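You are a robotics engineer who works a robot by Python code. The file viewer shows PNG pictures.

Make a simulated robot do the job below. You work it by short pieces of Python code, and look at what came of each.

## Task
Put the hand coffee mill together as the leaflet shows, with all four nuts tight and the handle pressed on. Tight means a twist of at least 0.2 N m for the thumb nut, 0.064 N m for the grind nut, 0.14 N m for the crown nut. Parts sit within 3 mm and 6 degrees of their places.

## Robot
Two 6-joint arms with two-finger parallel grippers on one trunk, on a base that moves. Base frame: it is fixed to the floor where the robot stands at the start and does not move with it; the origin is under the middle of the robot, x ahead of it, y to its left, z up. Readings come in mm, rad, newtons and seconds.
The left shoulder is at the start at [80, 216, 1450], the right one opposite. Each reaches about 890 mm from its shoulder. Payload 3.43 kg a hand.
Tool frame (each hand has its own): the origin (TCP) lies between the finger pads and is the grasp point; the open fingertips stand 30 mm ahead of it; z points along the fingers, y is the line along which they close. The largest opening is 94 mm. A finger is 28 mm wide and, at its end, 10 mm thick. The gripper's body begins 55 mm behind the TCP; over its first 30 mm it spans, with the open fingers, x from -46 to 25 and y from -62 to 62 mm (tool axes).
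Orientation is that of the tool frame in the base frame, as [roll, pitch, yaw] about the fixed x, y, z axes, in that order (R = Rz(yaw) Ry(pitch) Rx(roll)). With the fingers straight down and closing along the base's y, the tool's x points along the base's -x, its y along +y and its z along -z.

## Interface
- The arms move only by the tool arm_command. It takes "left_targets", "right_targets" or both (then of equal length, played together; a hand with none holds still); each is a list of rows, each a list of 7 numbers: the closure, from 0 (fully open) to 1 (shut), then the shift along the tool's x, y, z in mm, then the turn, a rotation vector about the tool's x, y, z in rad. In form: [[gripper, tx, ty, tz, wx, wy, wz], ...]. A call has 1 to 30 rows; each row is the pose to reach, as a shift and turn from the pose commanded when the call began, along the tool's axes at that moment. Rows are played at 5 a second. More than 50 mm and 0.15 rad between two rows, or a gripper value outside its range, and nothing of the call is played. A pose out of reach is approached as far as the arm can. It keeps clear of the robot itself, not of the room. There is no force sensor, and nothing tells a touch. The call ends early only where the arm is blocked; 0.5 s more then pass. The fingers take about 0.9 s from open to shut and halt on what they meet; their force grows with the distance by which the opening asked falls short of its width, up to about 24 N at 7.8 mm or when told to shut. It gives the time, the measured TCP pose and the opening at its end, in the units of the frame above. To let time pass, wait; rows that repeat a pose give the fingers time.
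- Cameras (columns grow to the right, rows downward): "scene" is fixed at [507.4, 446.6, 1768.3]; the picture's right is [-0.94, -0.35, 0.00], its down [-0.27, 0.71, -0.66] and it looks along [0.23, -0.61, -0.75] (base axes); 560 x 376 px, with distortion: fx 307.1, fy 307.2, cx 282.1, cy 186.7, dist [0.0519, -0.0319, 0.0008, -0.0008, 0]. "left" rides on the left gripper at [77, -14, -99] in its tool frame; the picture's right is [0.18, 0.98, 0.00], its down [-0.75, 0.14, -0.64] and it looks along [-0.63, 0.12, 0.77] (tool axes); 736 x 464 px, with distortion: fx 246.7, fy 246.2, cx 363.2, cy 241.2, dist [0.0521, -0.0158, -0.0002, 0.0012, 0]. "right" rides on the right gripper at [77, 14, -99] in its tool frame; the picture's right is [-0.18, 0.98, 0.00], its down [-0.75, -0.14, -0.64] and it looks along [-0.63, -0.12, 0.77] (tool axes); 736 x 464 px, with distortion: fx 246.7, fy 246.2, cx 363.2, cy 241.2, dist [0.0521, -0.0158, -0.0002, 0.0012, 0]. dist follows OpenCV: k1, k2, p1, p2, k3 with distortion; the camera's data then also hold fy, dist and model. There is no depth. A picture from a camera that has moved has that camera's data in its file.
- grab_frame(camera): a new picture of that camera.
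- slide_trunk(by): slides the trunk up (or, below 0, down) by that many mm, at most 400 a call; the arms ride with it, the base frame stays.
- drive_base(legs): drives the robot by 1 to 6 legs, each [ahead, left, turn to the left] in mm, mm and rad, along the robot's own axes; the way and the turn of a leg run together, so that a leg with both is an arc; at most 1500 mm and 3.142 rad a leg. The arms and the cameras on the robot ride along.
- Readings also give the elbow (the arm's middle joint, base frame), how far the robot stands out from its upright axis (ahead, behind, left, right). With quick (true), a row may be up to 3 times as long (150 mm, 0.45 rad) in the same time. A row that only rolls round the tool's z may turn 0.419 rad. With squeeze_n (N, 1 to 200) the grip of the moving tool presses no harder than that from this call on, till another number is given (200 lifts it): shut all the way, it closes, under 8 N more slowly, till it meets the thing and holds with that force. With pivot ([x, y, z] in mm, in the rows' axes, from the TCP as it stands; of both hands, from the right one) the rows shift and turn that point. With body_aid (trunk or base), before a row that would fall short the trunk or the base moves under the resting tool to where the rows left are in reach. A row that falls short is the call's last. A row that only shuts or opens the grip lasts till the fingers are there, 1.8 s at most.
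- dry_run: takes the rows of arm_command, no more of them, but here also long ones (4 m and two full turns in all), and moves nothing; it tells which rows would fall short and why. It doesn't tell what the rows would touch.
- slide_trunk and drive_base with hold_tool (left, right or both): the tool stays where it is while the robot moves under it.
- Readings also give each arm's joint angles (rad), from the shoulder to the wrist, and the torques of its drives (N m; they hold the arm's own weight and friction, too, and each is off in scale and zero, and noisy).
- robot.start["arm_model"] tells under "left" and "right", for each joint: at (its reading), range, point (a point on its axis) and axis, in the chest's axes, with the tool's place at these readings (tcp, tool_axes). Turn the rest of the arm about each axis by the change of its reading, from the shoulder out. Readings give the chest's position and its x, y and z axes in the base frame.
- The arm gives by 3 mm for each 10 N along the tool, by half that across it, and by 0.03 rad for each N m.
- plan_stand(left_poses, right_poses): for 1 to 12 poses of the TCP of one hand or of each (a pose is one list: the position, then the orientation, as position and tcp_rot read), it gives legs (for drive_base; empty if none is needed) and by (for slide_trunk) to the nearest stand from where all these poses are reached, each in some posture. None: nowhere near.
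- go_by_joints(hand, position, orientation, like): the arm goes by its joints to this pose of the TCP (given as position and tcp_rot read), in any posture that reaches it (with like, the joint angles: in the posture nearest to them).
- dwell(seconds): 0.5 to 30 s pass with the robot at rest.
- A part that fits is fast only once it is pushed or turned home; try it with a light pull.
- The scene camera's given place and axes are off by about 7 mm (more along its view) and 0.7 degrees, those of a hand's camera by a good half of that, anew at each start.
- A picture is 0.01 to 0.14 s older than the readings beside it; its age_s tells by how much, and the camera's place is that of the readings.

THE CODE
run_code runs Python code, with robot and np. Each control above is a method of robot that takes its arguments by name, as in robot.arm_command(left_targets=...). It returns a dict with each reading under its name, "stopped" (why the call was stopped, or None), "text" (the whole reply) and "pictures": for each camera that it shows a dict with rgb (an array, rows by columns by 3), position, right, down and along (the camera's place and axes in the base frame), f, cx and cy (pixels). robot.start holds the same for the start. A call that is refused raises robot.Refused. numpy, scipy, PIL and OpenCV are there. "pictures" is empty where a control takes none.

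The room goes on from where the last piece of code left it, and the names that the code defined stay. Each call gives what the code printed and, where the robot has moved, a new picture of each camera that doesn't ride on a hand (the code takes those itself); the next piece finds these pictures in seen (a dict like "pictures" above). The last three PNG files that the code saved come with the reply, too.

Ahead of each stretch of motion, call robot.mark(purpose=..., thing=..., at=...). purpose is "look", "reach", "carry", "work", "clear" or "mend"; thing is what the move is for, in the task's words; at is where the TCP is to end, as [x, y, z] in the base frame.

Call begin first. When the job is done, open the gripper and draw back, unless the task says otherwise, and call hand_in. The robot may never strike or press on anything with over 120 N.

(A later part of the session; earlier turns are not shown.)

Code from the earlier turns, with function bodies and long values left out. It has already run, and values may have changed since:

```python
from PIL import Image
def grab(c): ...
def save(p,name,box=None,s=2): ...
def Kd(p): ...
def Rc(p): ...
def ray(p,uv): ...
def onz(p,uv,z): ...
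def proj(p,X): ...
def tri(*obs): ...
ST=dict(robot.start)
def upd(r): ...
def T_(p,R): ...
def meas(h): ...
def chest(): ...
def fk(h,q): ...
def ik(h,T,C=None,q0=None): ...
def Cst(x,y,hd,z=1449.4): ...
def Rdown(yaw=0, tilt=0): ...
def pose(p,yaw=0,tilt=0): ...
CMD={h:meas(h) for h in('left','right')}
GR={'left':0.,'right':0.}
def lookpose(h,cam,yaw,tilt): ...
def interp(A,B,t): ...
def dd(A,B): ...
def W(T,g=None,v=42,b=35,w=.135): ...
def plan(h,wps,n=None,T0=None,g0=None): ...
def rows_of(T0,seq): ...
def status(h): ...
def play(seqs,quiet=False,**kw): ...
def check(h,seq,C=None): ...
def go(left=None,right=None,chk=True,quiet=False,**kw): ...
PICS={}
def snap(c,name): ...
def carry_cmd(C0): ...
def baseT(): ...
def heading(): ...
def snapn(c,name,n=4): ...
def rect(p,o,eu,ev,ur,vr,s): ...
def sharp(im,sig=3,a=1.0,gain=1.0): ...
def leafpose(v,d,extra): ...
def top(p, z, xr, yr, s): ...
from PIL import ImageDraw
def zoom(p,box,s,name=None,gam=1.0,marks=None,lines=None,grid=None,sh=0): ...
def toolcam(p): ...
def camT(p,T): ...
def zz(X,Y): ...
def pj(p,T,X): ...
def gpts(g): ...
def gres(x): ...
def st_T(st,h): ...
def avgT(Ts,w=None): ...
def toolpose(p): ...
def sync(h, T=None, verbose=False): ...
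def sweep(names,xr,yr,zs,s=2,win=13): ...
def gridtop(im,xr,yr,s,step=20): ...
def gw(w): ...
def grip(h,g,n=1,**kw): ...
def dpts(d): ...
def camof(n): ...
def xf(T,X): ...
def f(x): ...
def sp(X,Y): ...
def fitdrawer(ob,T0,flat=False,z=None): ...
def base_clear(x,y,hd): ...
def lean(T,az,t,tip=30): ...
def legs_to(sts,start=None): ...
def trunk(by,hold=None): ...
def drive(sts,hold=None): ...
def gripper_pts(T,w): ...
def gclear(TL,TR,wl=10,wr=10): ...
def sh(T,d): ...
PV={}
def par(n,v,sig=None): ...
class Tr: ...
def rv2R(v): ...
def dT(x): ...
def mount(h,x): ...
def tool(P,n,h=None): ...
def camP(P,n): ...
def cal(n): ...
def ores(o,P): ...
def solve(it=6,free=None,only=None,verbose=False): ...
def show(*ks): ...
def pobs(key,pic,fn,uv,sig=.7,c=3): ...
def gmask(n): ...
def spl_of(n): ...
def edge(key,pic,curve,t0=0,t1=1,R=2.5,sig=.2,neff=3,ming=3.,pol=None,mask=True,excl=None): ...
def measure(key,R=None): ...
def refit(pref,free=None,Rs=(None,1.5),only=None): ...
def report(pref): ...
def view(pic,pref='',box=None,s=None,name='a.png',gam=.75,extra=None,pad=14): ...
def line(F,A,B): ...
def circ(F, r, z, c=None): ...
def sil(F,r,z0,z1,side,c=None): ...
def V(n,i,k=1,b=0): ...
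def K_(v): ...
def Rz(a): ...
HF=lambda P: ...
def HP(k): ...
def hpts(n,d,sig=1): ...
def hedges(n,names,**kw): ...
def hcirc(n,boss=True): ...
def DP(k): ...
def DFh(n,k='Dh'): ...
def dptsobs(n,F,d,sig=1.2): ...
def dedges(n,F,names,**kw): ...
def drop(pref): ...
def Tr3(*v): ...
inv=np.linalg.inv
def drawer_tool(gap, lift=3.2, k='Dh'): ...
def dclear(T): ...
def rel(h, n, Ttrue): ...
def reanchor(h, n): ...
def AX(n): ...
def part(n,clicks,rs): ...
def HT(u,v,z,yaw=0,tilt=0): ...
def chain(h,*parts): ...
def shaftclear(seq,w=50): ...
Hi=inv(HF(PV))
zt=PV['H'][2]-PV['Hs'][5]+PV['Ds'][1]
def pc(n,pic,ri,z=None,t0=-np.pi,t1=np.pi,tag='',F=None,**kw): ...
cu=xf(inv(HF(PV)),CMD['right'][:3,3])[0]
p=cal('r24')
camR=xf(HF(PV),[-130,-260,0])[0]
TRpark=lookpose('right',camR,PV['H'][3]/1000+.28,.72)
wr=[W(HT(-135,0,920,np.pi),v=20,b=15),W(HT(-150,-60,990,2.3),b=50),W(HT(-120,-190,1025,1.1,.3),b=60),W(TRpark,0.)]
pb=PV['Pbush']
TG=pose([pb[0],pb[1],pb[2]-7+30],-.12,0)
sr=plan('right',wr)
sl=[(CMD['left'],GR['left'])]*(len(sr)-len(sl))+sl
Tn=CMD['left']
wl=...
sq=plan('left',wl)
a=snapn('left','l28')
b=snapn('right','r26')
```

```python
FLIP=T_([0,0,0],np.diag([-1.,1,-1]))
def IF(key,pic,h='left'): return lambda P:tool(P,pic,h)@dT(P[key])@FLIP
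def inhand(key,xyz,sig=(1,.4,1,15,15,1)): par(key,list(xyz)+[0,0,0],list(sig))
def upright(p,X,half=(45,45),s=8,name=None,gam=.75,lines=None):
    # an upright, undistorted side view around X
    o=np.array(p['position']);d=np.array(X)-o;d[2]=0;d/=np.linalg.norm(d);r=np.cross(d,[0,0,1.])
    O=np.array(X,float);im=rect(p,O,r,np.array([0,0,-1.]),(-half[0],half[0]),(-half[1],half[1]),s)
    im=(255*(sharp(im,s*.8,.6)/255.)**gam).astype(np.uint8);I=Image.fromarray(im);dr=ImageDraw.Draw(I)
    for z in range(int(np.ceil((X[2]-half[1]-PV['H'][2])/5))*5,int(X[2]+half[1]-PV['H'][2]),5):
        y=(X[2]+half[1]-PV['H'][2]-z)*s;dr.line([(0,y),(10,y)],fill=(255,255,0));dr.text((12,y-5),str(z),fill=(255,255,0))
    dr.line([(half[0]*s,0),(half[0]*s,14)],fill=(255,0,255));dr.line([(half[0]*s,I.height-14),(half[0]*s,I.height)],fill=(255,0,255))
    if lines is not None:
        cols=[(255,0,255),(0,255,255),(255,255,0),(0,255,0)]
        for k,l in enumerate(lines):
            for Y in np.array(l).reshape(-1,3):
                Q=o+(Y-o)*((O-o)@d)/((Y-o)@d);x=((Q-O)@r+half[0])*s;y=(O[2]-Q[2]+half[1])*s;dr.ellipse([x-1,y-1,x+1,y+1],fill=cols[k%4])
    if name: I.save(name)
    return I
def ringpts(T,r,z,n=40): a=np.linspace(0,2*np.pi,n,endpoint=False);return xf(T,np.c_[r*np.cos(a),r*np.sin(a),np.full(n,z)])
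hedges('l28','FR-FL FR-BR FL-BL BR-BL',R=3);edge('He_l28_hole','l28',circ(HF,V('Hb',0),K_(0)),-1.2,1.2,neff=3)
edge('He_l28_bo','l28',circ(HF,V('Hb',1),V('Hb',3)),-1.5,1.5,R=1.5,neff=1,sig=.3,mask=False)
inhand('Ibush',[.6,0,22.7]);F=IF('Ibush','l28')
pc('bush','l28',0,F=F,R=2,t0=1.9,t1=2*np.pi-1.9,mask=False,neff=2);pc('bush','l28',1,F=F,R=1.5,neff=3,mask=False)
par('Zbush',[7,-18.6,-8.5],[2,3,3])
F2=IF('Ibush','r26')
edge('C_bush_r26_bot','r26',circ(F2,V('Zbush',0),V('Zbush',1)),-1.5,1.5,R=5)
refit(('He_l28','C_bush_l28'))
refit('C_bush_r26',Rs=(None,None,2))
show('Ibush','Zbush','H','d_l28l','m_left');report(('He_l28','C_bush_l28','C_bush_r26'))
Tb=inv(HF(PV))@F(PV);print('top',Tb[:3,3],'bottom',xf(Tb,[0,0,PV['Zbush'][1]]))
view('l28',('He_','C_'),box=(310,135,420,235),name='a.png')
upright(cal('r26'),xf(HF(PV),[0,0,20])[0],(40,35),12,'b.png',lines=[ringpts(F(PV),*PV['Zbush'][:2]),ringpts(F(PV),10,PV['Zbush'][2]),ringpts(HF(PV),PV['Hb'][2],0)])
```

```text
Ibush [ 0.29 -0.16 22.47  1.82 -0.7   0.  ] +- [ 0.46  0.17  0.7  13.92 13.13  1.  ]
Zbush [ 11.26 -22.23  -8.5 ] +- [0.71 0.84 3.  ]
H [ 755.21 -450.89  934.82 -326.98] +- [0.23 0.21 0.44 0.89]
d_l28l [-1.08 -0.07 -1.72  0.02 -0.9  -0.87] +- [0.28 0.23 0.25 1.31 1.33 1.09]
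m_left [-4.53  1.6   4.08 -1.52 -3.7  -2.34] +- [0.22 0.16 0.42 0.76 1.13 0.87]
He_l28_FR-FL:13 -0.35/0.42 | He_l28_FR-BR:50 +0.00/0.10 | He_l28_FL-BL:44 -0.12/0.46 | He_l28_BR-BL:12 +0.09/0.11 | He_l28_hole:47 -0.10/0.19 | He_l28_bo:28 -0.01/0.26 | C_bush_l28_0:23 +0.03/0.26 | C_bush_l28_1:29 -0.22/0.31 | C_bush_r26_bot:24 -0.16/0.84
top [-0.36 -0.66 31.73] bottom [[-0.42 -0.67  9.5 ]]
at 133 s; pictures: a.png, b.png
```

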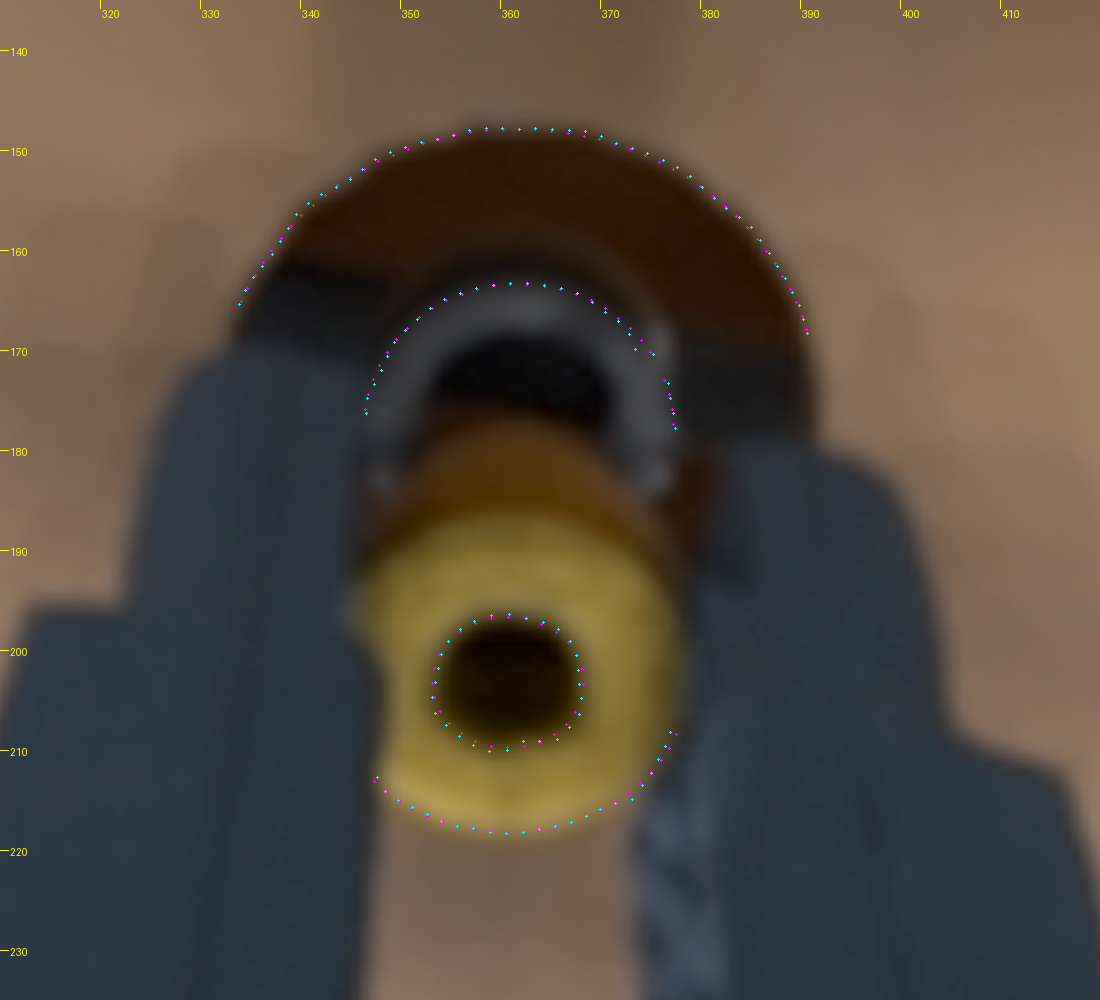

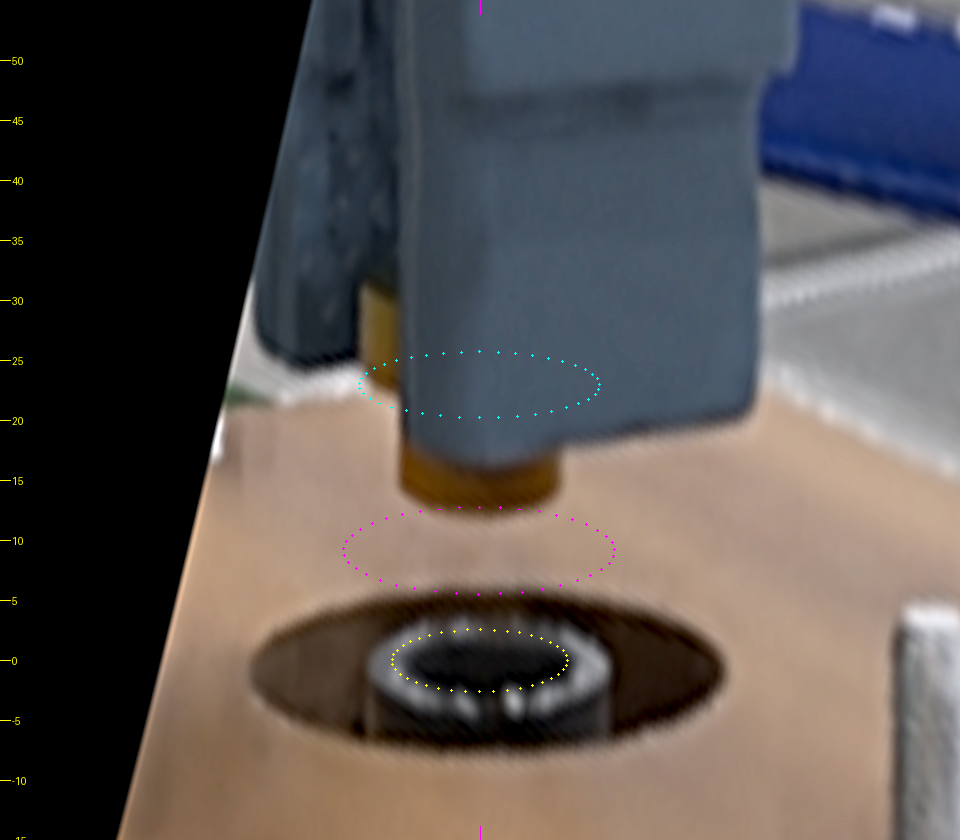

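```python
drop('C_bush_r26');PICS['r26']['same']={'left':'l28l'};tool(PV,'r26')
hedges('r26','BR-br BR-BL FR-BR br-fr',R=3);hcirc('r26')
par('Zbush',[6.75,-17.5,-8.],[1,1.5,1.5]);PV['Ibush'][:]=[.3,0,22.6,0,0,0]
refit('He_r26',free=['d_r26r'])
edge('C_bush_r26_bot','r26',circ(F2,V('Zbush',0),V('Zbush',1)),-1.5,1.5,R=2.5)
for s_ in(-1,1): edge(f'C_bush_r26_s{s_}','r26',sil(F2,V('Zbush',0),V('Zbush',1,1,.3),V('Zbush',1,1,2.5),s_),R=2.5,neff=1)
refit(('C_bush_r26','C_bush_l28','He_l28'),Rs=(None,None,1.5))
show('Ibush','Zbush','H','d_l28l','d_r26r','m_left');report(('He_l28','C_bush_l28','C_bush_r26','He_r26'))
Tb=inv(HF(PV))@F(PV);print('top',Tb[:3,3],'bottom',xf(Tb,[0,0,PV['Zbush'][1]]))
upright(cal('r26'),xf(HF(PV),[0,0,20])[0],(40,35),12,'b.png',lines=[ringpts(F(PV),*PV['Zbush'][:2]),ringpts(F(PV),10,PV['Zbush'][2]),ringpts(HF(PV),PV['Hb'][2],0)])
view('l28',('He_'),name='a.png')
```

```text
Ibush [ 0.99 -0.3  21.41 -9.34  7.56 -0.  ] +- [ 0.28  0.16  0.5  13.33 10.67  1.  ]
Zbush [  6.73 -17.51  -8.  ] +- [0.06 0.35 1.5 ]
H [ 755.19 -450.94  934.8  -326.86] +- [0.22 0.2  0.42 0.86]
d_l28l [-1.56 -0.13 -1.53 -0.08 -0.77 -0.66] +- [0.27 0.22 0.24 1.32 1.33 1.06]
d_r26r [ 0.41  0.53  0.5   0.67 -0.73 -0.69] +- [0.36 0.35 0.34 1.13 1.14 1.13]
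m_left [-4.6   1.58  4.22 -1.46 -3.75 -2.15] +- [0.22 0.15 0.4  0.76 1.12 0.86]
He_r26_BR-br:42 -0.02/0.13 | He_r26_BR-BL:48 +0.08/0.26 | He_r26_FR-BR:50 -0.08/0.10 | He_r26_br-fr:27 +0.07/0.13 | He_r26_hole:50 +0.01/0.29 | He_l28_FR-FL:48 +0.43/0.47 | He_l28_FR-BR:50 +0.08/0.12 | He_l28_FL-BL:46 -0.34/0.50 | He_l28_BR-BL:12 -0.02/0.10 | He_l28_hole:48 +0.30/0.21 | He_l28_bo:30 +0.31/0.43 | C_bush_l28_0:23 +0.08/0.29 | C_bush_l28_1:29 -0.13/0.34 | C_bush_r26_bot:21 -0.01/0.25 | C_bush_r26_s-1:6 +0.16/0.10 | C_bush_r26_s1:6 -0.03/0.06
top [-0.57 -0.8  32.63] bottom [[-0.76 -0.62 15.13]]
at 133 s; pictures: b.png, a.png
```

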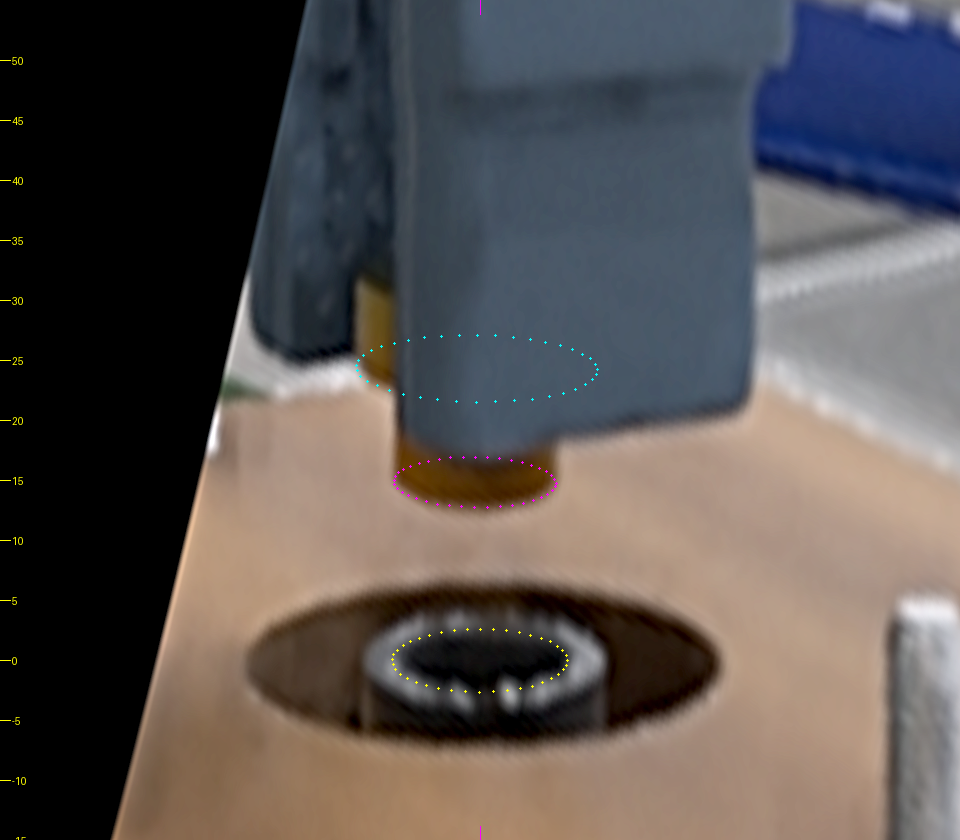

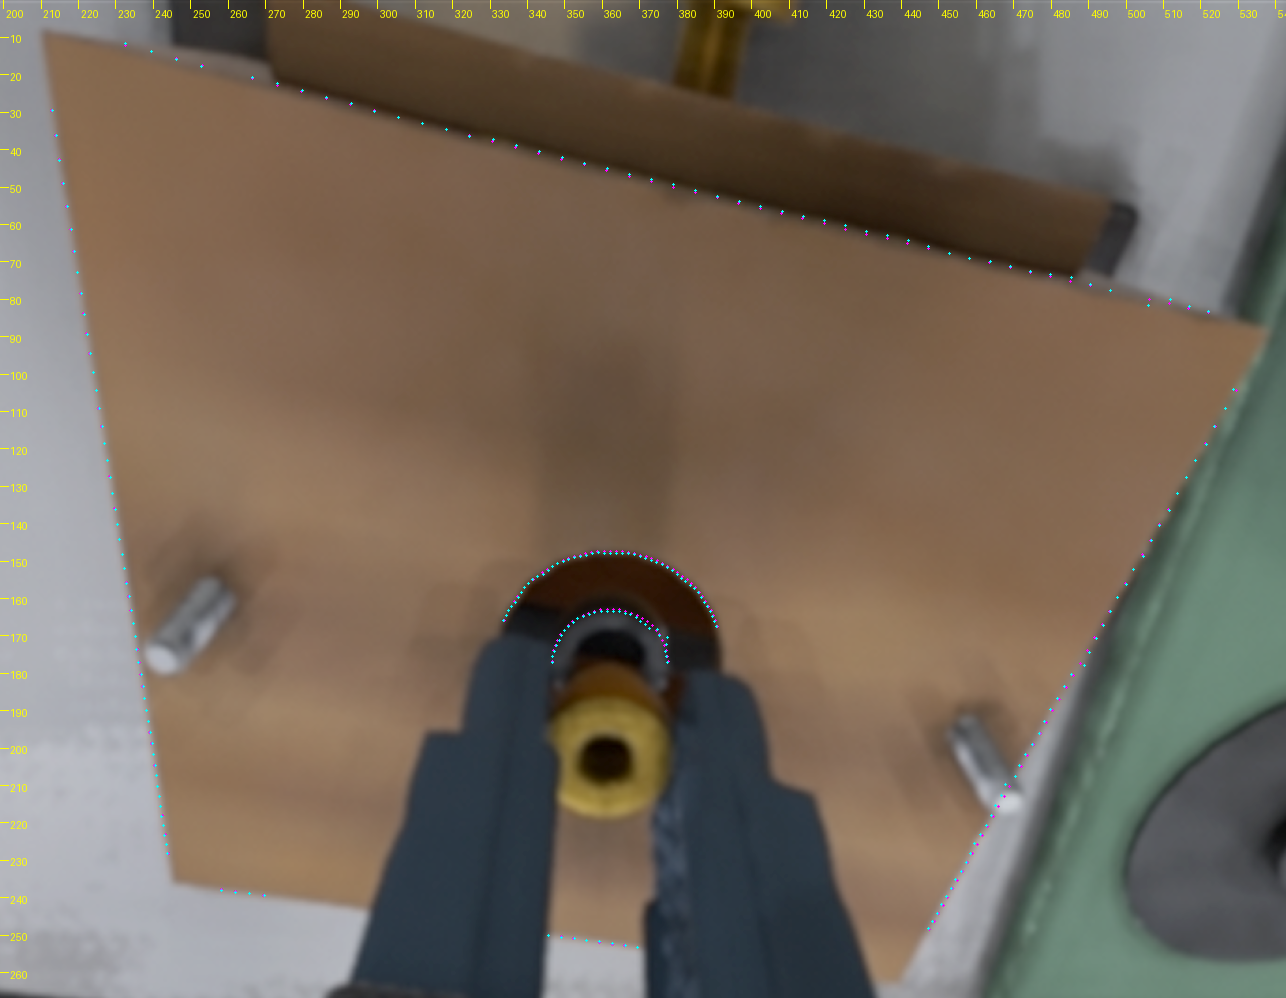

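```python
reanchor('left','l28')
def hvec(u,v,z=0): return Rz(PV['H'][3]/1000)@np.array([u,v,z],float)
Tn=CMD['left'].copy();q0=np.array(ST['left_joint torques'])
go(left=[W(sh(Tn,hvec(.95,.5,-10)),v=10,b=2),W(sh(Tn,hvec(.95,.5,-19.5)),v=4)])
a=snapn('left','l29',2);b=snapn('right','r27',2);b['same']={'left':'l29l'};tool(PV,'l29');tool(PV,'r27')
print(np.array(ST['left_joint torques'])-q0)
def hfit(n,free=None):
    if n[0]=='l': hedges(n,'FR-FL FR-BR FL-BL BR-BL',R=4)
    else: hedges(n,'BR-br BR-BL FR-BR br-fr',R=3)
    refit('He_'+n+'_',free=['d_'+n+n[0]])
hfit('l29');hfit('r27');show('d_l29l')
print('bush top',(inv(HF(PV))@IF('Ibush','l29')(PV))[:3,3])
zoom(a,(300,140,430,250),8,'a.png',.75,grid=10)
upright(cal('r27'),xf(HF(PV),[0,0,20])[0],(40,35),12,'b.png')
```

```text
t 134.2 left p=[ 757.  -452.   968.7] dp=[ 0.44 -0.57 -0.63] dr=[ 1.46  3.   -0.29] w=19.0 q=[-0.35  0.69  0.    0.81  0.   -1.51  0.36] chest z 1485.4
[-0.09  0.39 -0.03  0.79 -0.12  0.77  0.05]
d_l29l [-0.73  0.08 -0.47 -0.32  0.14  0.07] +- [0.06 0.13 0.09 1.43 1.24 0.82]
bush top [ 1.29 -0.32 12.55]
at 134 s; pictures: scene, a.png, b.png
```

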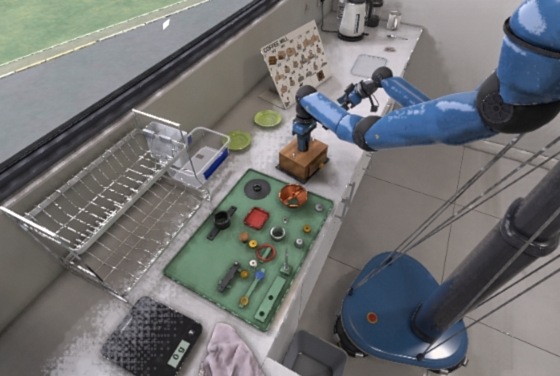

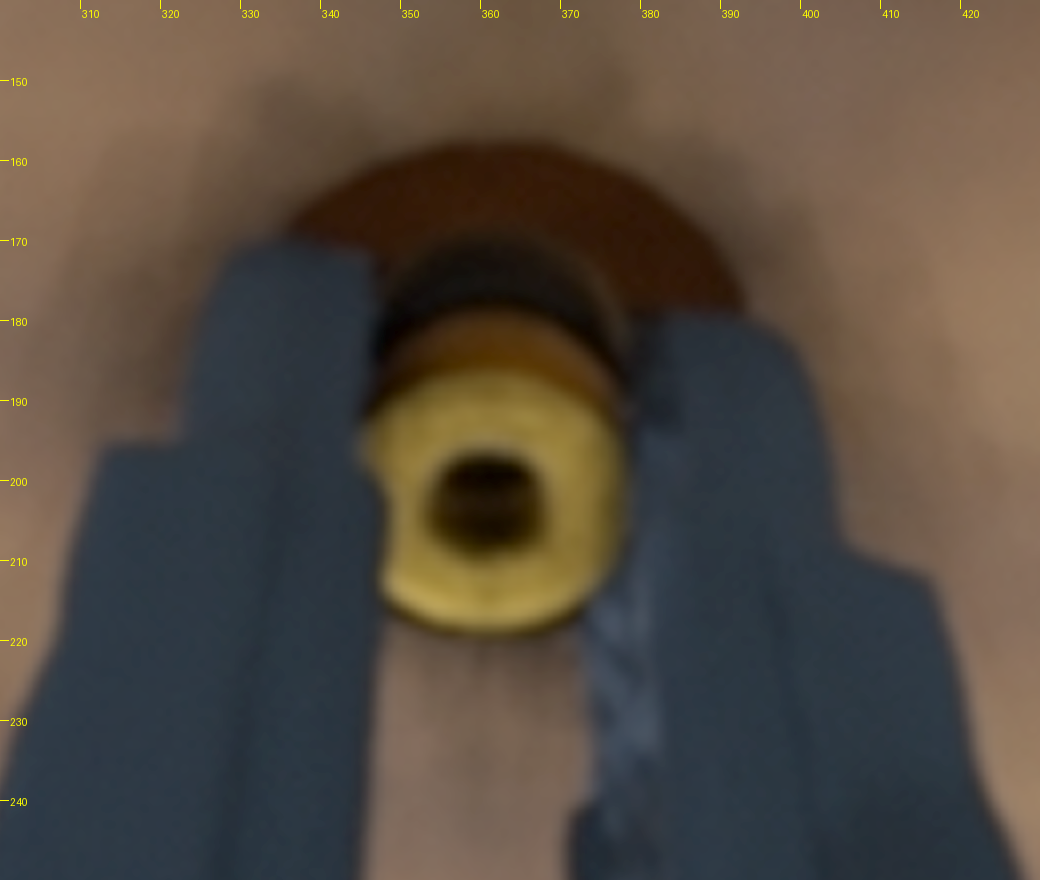

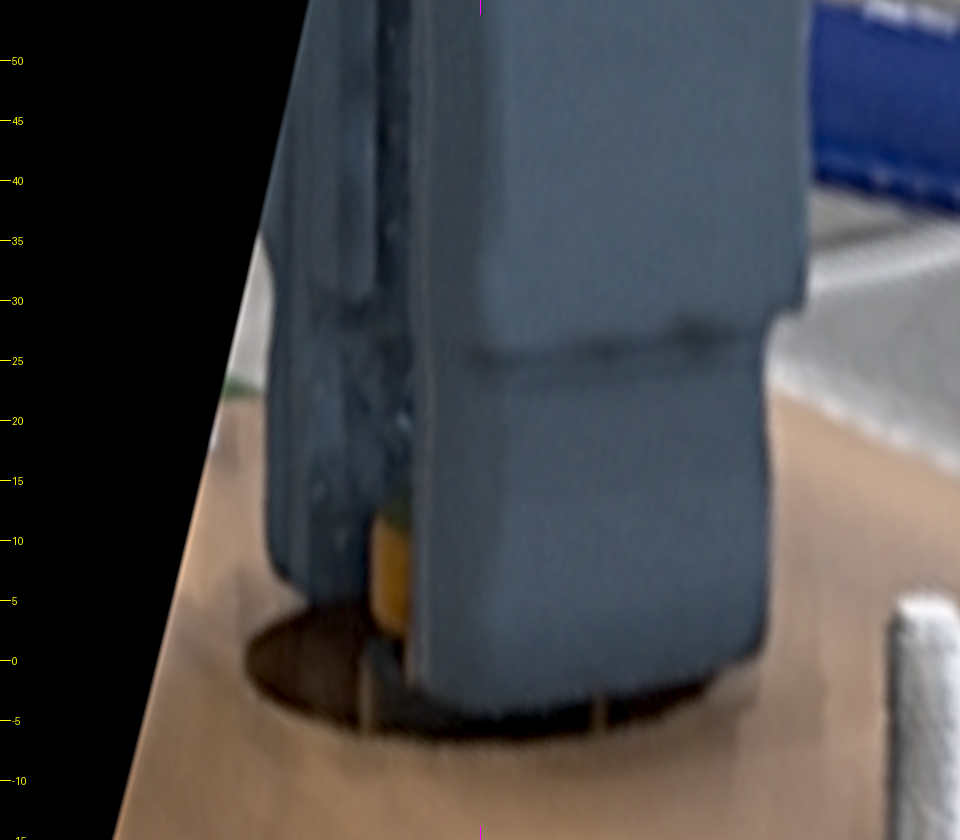

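```python
Tn=CMD['left'].copy()
go(left=[W(sh(Tn,hvec(-.5,.1,-3.3)),v=3)])
robot.mark(purpose='clear',thing='brass bush',at=list(map(float,Tn[:3,3]+[0,0,45])))
Tn=CMD['left'].copy()
play({'left':chain('left',(gw(32),1))},quiet=True)
go(left=[W(sh(Tn,[0,0,45]),gw(32),v=25)])
a=snapn('left','l30');b=snapn('right','r28');tool(PV,'l30');tool(PV,'r28')
hfit('l30');hfit('r28')
zoom(a,(300,110,430,230),8,'a.png',.75,grid=10)
upright(cal('r28'),xf(HF(PV),[0,0,20])[0],(40,35),12,'b.png')
zoom(PICS['l0'],(255,215,315,285),12,'c.png',.75,grid=10)
```

```text
t 135.0 left p=[ 756.2 -451.2  965.4] dp=[ 0.08 -0.03 -0.63] dr=[ 1.14  2.05 -1.29] w=19.0 q=[-0.35  0.7   0.    0.8   0.   -1.5   0.36] chest z 1485.4
t 136.8 left p=[ 756.7 -451.4 1009.6] dp=[ 0.58 -0.23 -1.43] dr=[ 1.14  2.05 -0.29] w=31.8 q=[-0.35  0.67  0.    0.98  0.   -1.66  0.36] chest z 1485.4
at 137 s; pictures: scene, a.png, b.png, c.png
```

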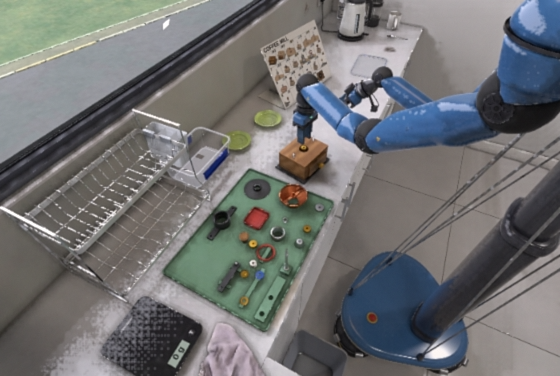

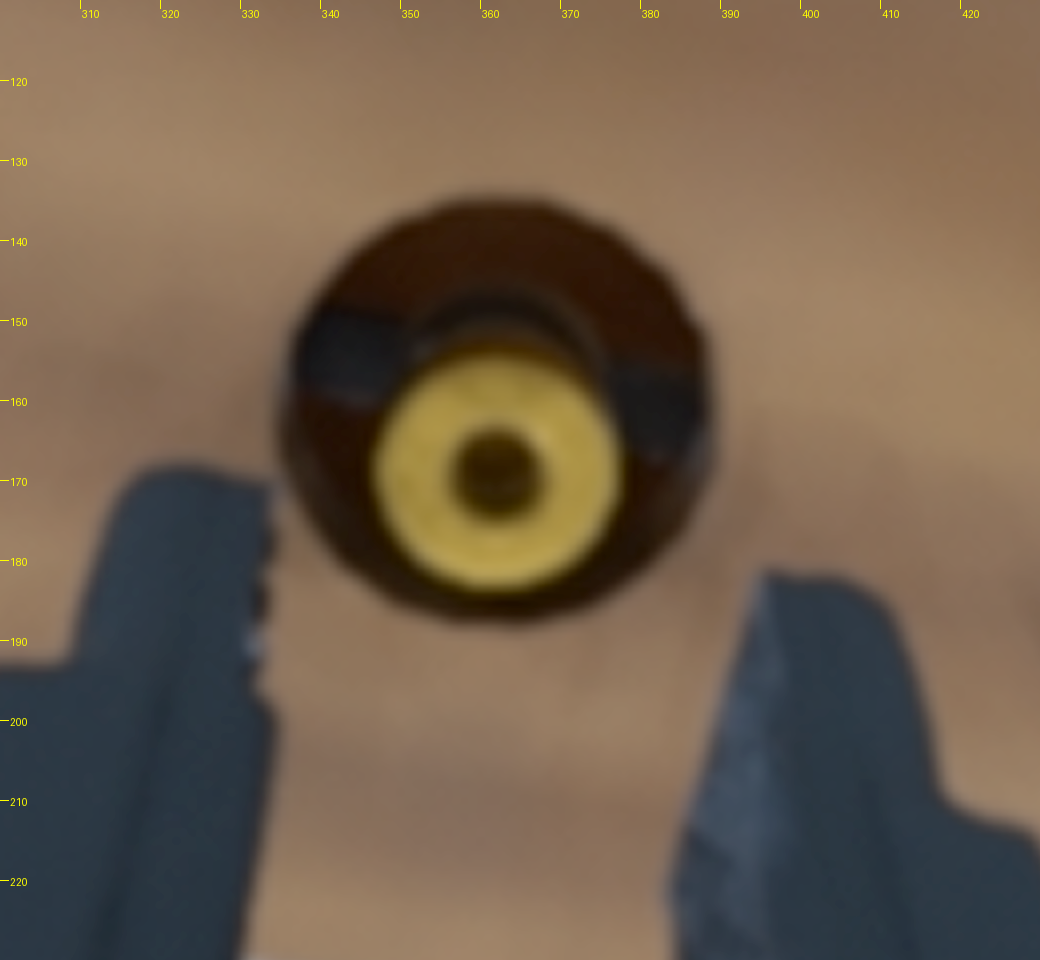

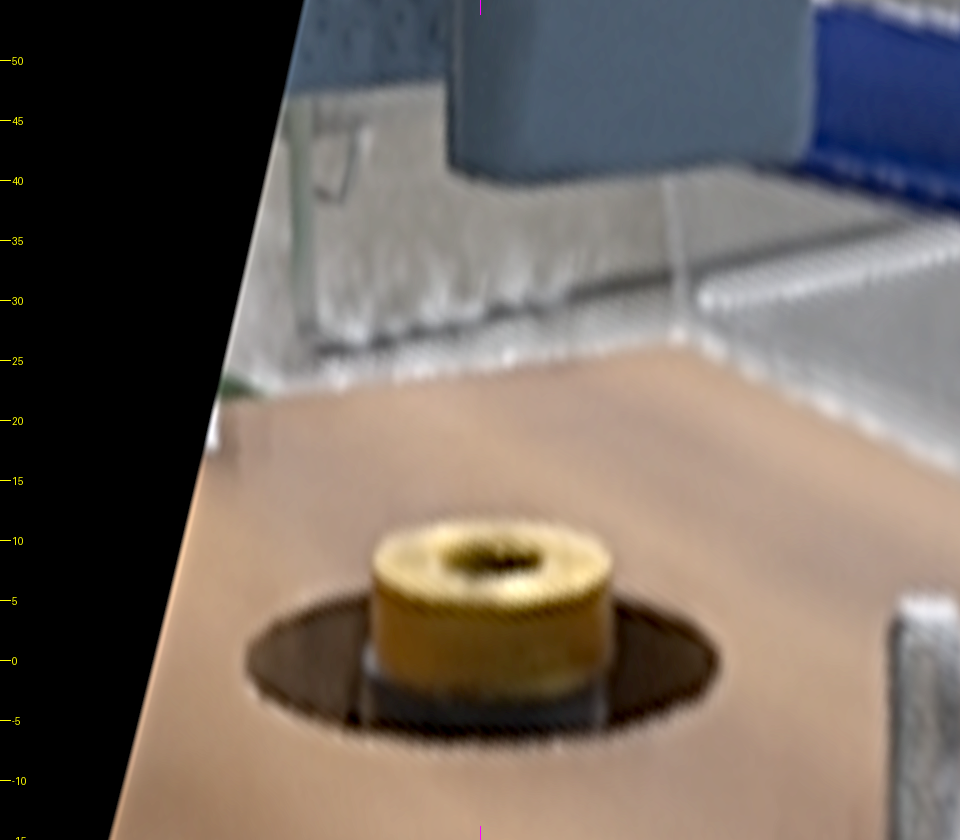

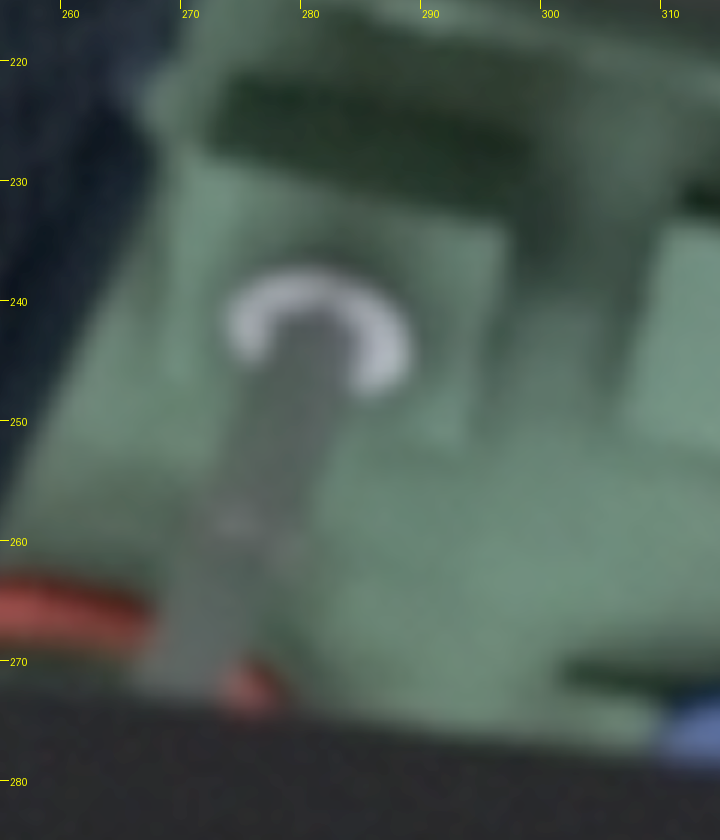

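```python
def SF(k): return lambda P:HF(P)@T_(P[k][:3],np.eye(3))
par('Sbush',[.7,0,8.]);Fb=SF('Sbush')
pc('bush','l30',0,F=Fb,R=2,t0=.6,t1=2*np.pi-.6);pc('bush','l30',1,F=Fb,R=1.5,neff=3);hcirc('l30')
pc('bush','r28',0,F=Fb,R=2,t0=1.7,t1=2*np.pi-1.7,neff=2)
for s_ in(-1,1): edge(f'C_bush_r28_s{s_}','r28',sil(Fb,V('Rbush',0),K_(-5),K_(-1),s_),R=2.5,neff=1.5)
hcirc('r28')
refit(('C_bush_l30','C_bush_r28','He_l30','He_r28','He_l29'),Rs=(None,1.5));show('Sbush','H','Hs','Hb','m_left','d_l30l','d_l29l','d_l28l');report(('C_bush_l30','C_bush_r28','He_l30','He_r28'))
sb=tri((cal('l0'),(281.5,243)),(cal('r23'),(44/2,716/2)),(cal('s11'),(286,267.5)));stp=tri((cal('s11'),(286.3,248)),(cal('l1'),(790/2,52/2)));print(sb,stp)
sx,sy=sb[0][:2];YS=-.9;hd=np.array([np.cos(YS),np.sin(YS),0]);G=np.array([sx,sy,972.])
wl=[W(pose([765,-300,1030],-.55,0),b=80),W(pose(G+hd*95+[0,0,25],YS,0),gw(36),b=50),W(pose(G+hd*30+[0,0,3],YS,0),v=25,b=15),W(pose(G,YS,0),v=18)]
sq=plan('left',wl);print(len(sq),check('left',sq));print([np.round(xf(inv(T),[sx,sy,994])[0]) for T,g in sq[-8:]])
```

```text
Sbush [1.06 0.07 8.1 ] +- [0.1  0.11 0.15]
H [ 755.19 -450.97  934.9  -326.63] +- [0.2  0.18 0.38 0.8 ]
Hs [64.89 79.55 75.36 51.81 13.67 64.74 74.11 90.5  85.19] +- [0.07 0.09 0.13 0.15 0.19 0.21 1.91 1.22 1.98]
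Hb [19.53 10.09  7.3   0.16 62.   20.    3.  ] +- [   0.04    0.07    0.06    0.12 1000.   1000.   1000.  ]
m_left [-4.52  1.49  4.07 -1.59 -4.28 -2.35] +- [0.2  0.15 0.38 0.73 0.99 0.81]
d_l30l [ 0.05 -0.58 -0.95  0.33 -0.33 -0.26] +- [0.24 0.22 0.22 1.34 1.36 1.04]
d_l29l [-0.72  0.13 -0.32 -0.28  0.06 -0.04] +- [0.23 0.21 0.2  1.43 1.28 0.97]
d_l28l [-1.55 -0.09 -1.38 -0.07 -0.87 -0.73] +- [0.23 0.21 0.21 1.31 1.32 1.  ]
He_l30_FR-FL:47 +0.19/0.44 | He_l30_FR-BR:50 +0.06/0.10 | He_l30_FL-BL:40 -0.19/0.47 | He_l30_BR-BL:15 +0.26/0.08 | He_r28_BR-br:42 -0.04/0.13 | He_r28_BR-BL:50 +0.11/0.25 | He_r28_FR-BR:50 -0.11/0.10 | He_r28_br-fr:26 +0.03/0.11 | C_bush_l30_0:47 -0.15/0.15 | C_bush_l30_1:24 +0.06/0.15 | He_l30_hole:47 +0.00/0.26 | C_bush_r28_0:31 +0.02/0.21 | C_bush_r28_s-1:6 -0.01/0.32 | C_bush_r28_s1:6 +0.05/0.48 | He_r28_hole:50 -0.03/0.43
(array([654.79,  27.44, 872.07]), array([1.25, 0.98, 1.7 ])) (array([653.89,  28.31, 994.8 ]), array([1.01, 1.01]))
16 (np.float64(7.226189417721508e-11), 5, array([ 0.67,  0.03,  0.  ,  1.82, -0.  , -1.85, -1.23]))
[array([154.,  47.,  12.]), array([122.,  20.,   7.]), array([92.,  5.,  0.]), array([69.,  0., -6.]), array([ 46.,  -0., -13.]), array([ 26.,  -0., -19.]), array([  9.,   0., -21.]), array([  0.,  -0., -22.])]
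at 137 s; pictures: none, as the robot has not moved
```

```python
reanchor('left','l30')
robot.mark(purpose='reach',thing='shaft',at=list(map(float,G)))
go(left=wl)
a=snapn('left','l31');tool(PV,'l31')
zoom(a,(0,0,736,464),2,'a.png',.8);zoom(a,(320,90,410,290),6,'b.png',.75,grid=10,sh=.5)
```

```text
t 140.4 left p=[655.8  28.6 972.6] dp=[1.01 1.16 0.6 ] dr=[-4.28 -2.65  3.41] w=35.8 q=[ 0.67  0.04  0.    1.82  0.01 -1.85 -1.23] chest z 1485.4
at 140 s; pictures: scene, a.png, b.png
```

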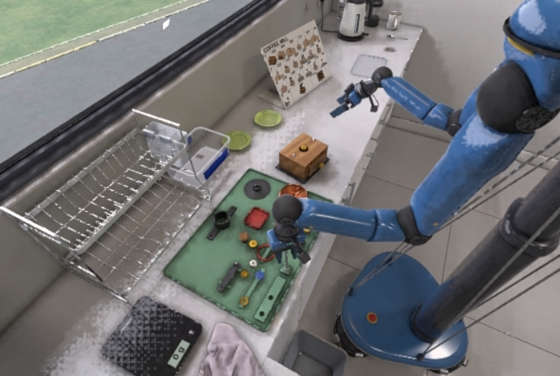

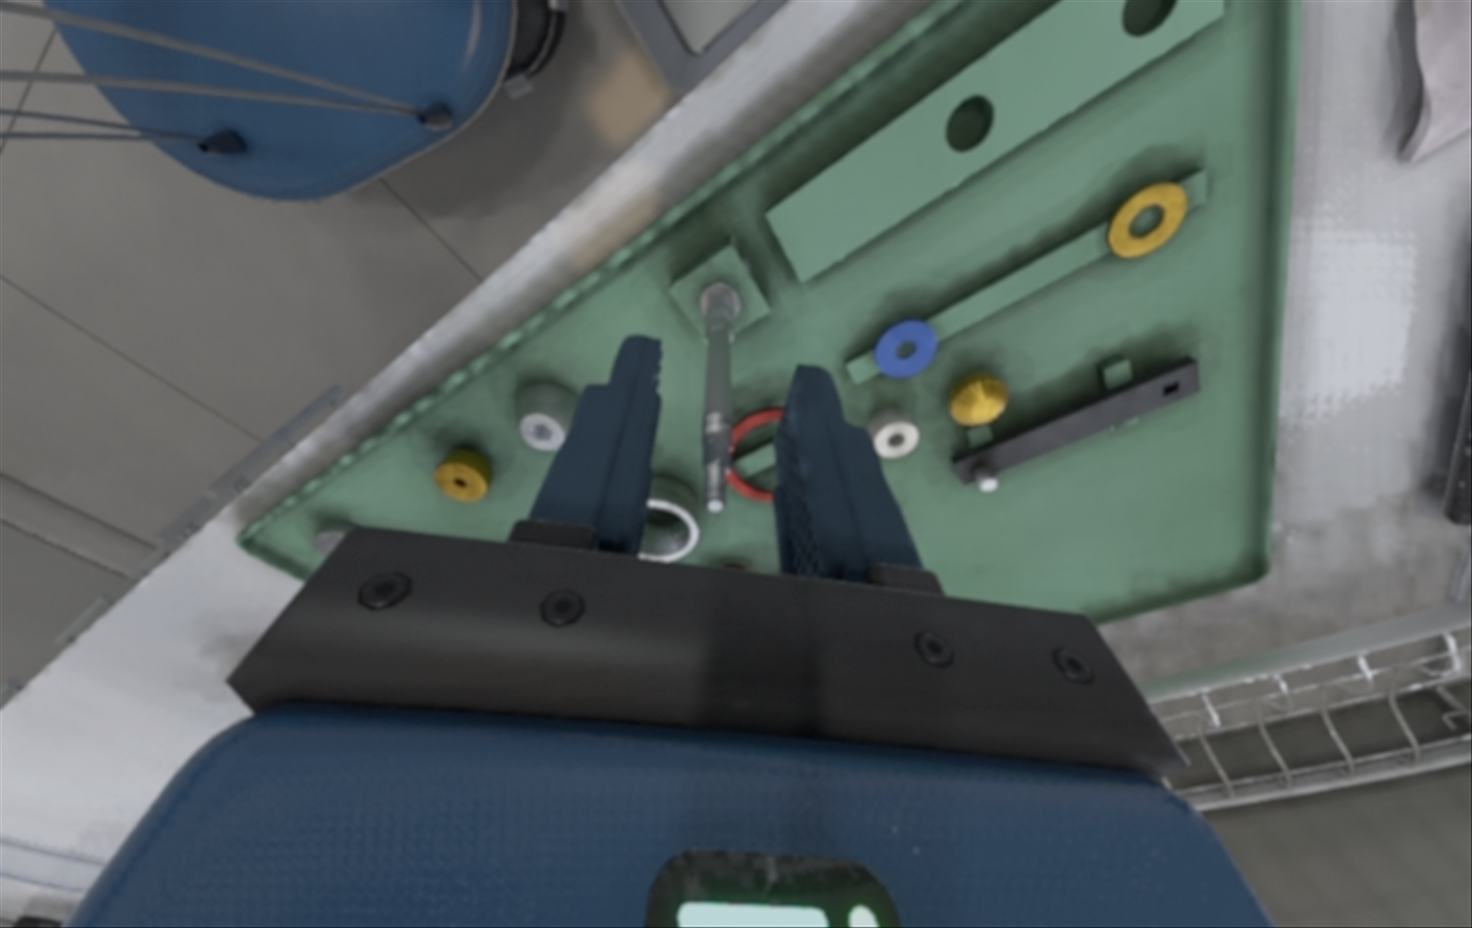

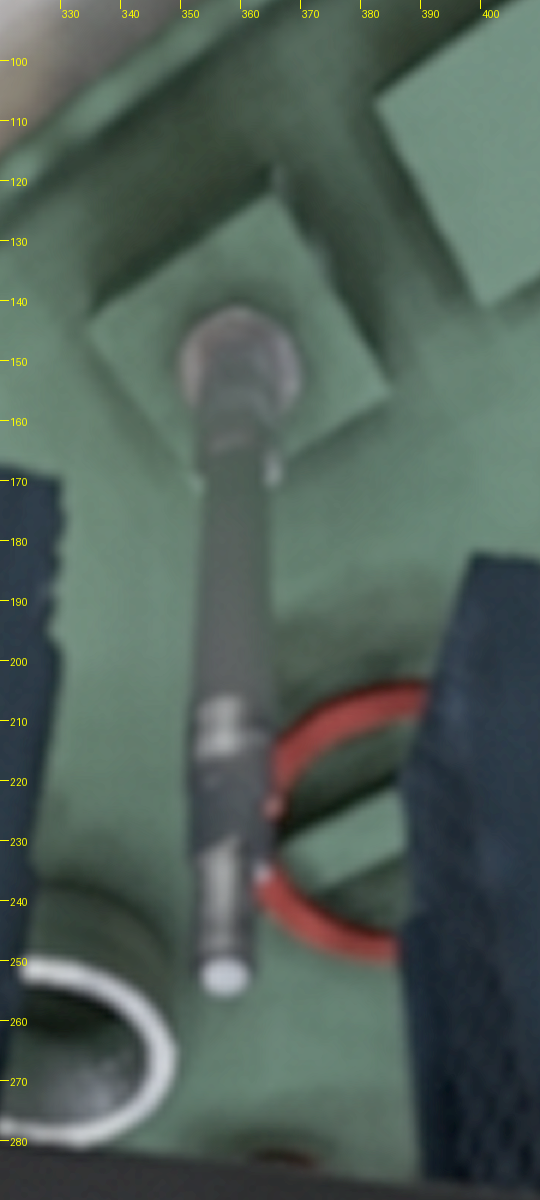

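```python
a=snapn('left','l31',16)
p=cal('l31')
stp=tri((p,(357.5,252.7)),(cal('l1'),(790/2,52/2)),(cal('s11'),(286.3,248)));sb=tri((p,(359.8,150.7)),(cal('l0'),(281.5,243)),(cal('r23'),(44/2,716/2)));print(stp,sb)
print('in tool',xf(inv(tool(PV,'l31')),[stp[0],sb[0]]))
X=np.array([654.5,27.7,935.])
ims=[upright(cal(n),X,(16,72),8,gam=.8) for n in('l31','r21','r22','r23','r20','l0','l1','r0')]
I=Image.new('RGB',(sum(i.width for i in ims),ims[0].height));x=0
for i in ims: I.paste(i,(x,0));x+=i.width
I.save('a.png')
zoom(a,(343,195,375,262),18,'b.png',.9,grid=5,sh=1.5)
zoom(a,(343,135,377,182),22,'c.png',.9,grid=5,sh=1.5)
```

```text
(array([654.4 ,  28.25, 991.26]), array([1.41, 1.35, 1.77])) (array([655.4 ,  28.09, 871.66]), array([0.91, 1.04, 0.43]))
in tool [[ -0.05  -2.02 -19.78]
 [ -0.36  -1.23  99.82]]
at 140 s; pictures: b.png, c.png
```

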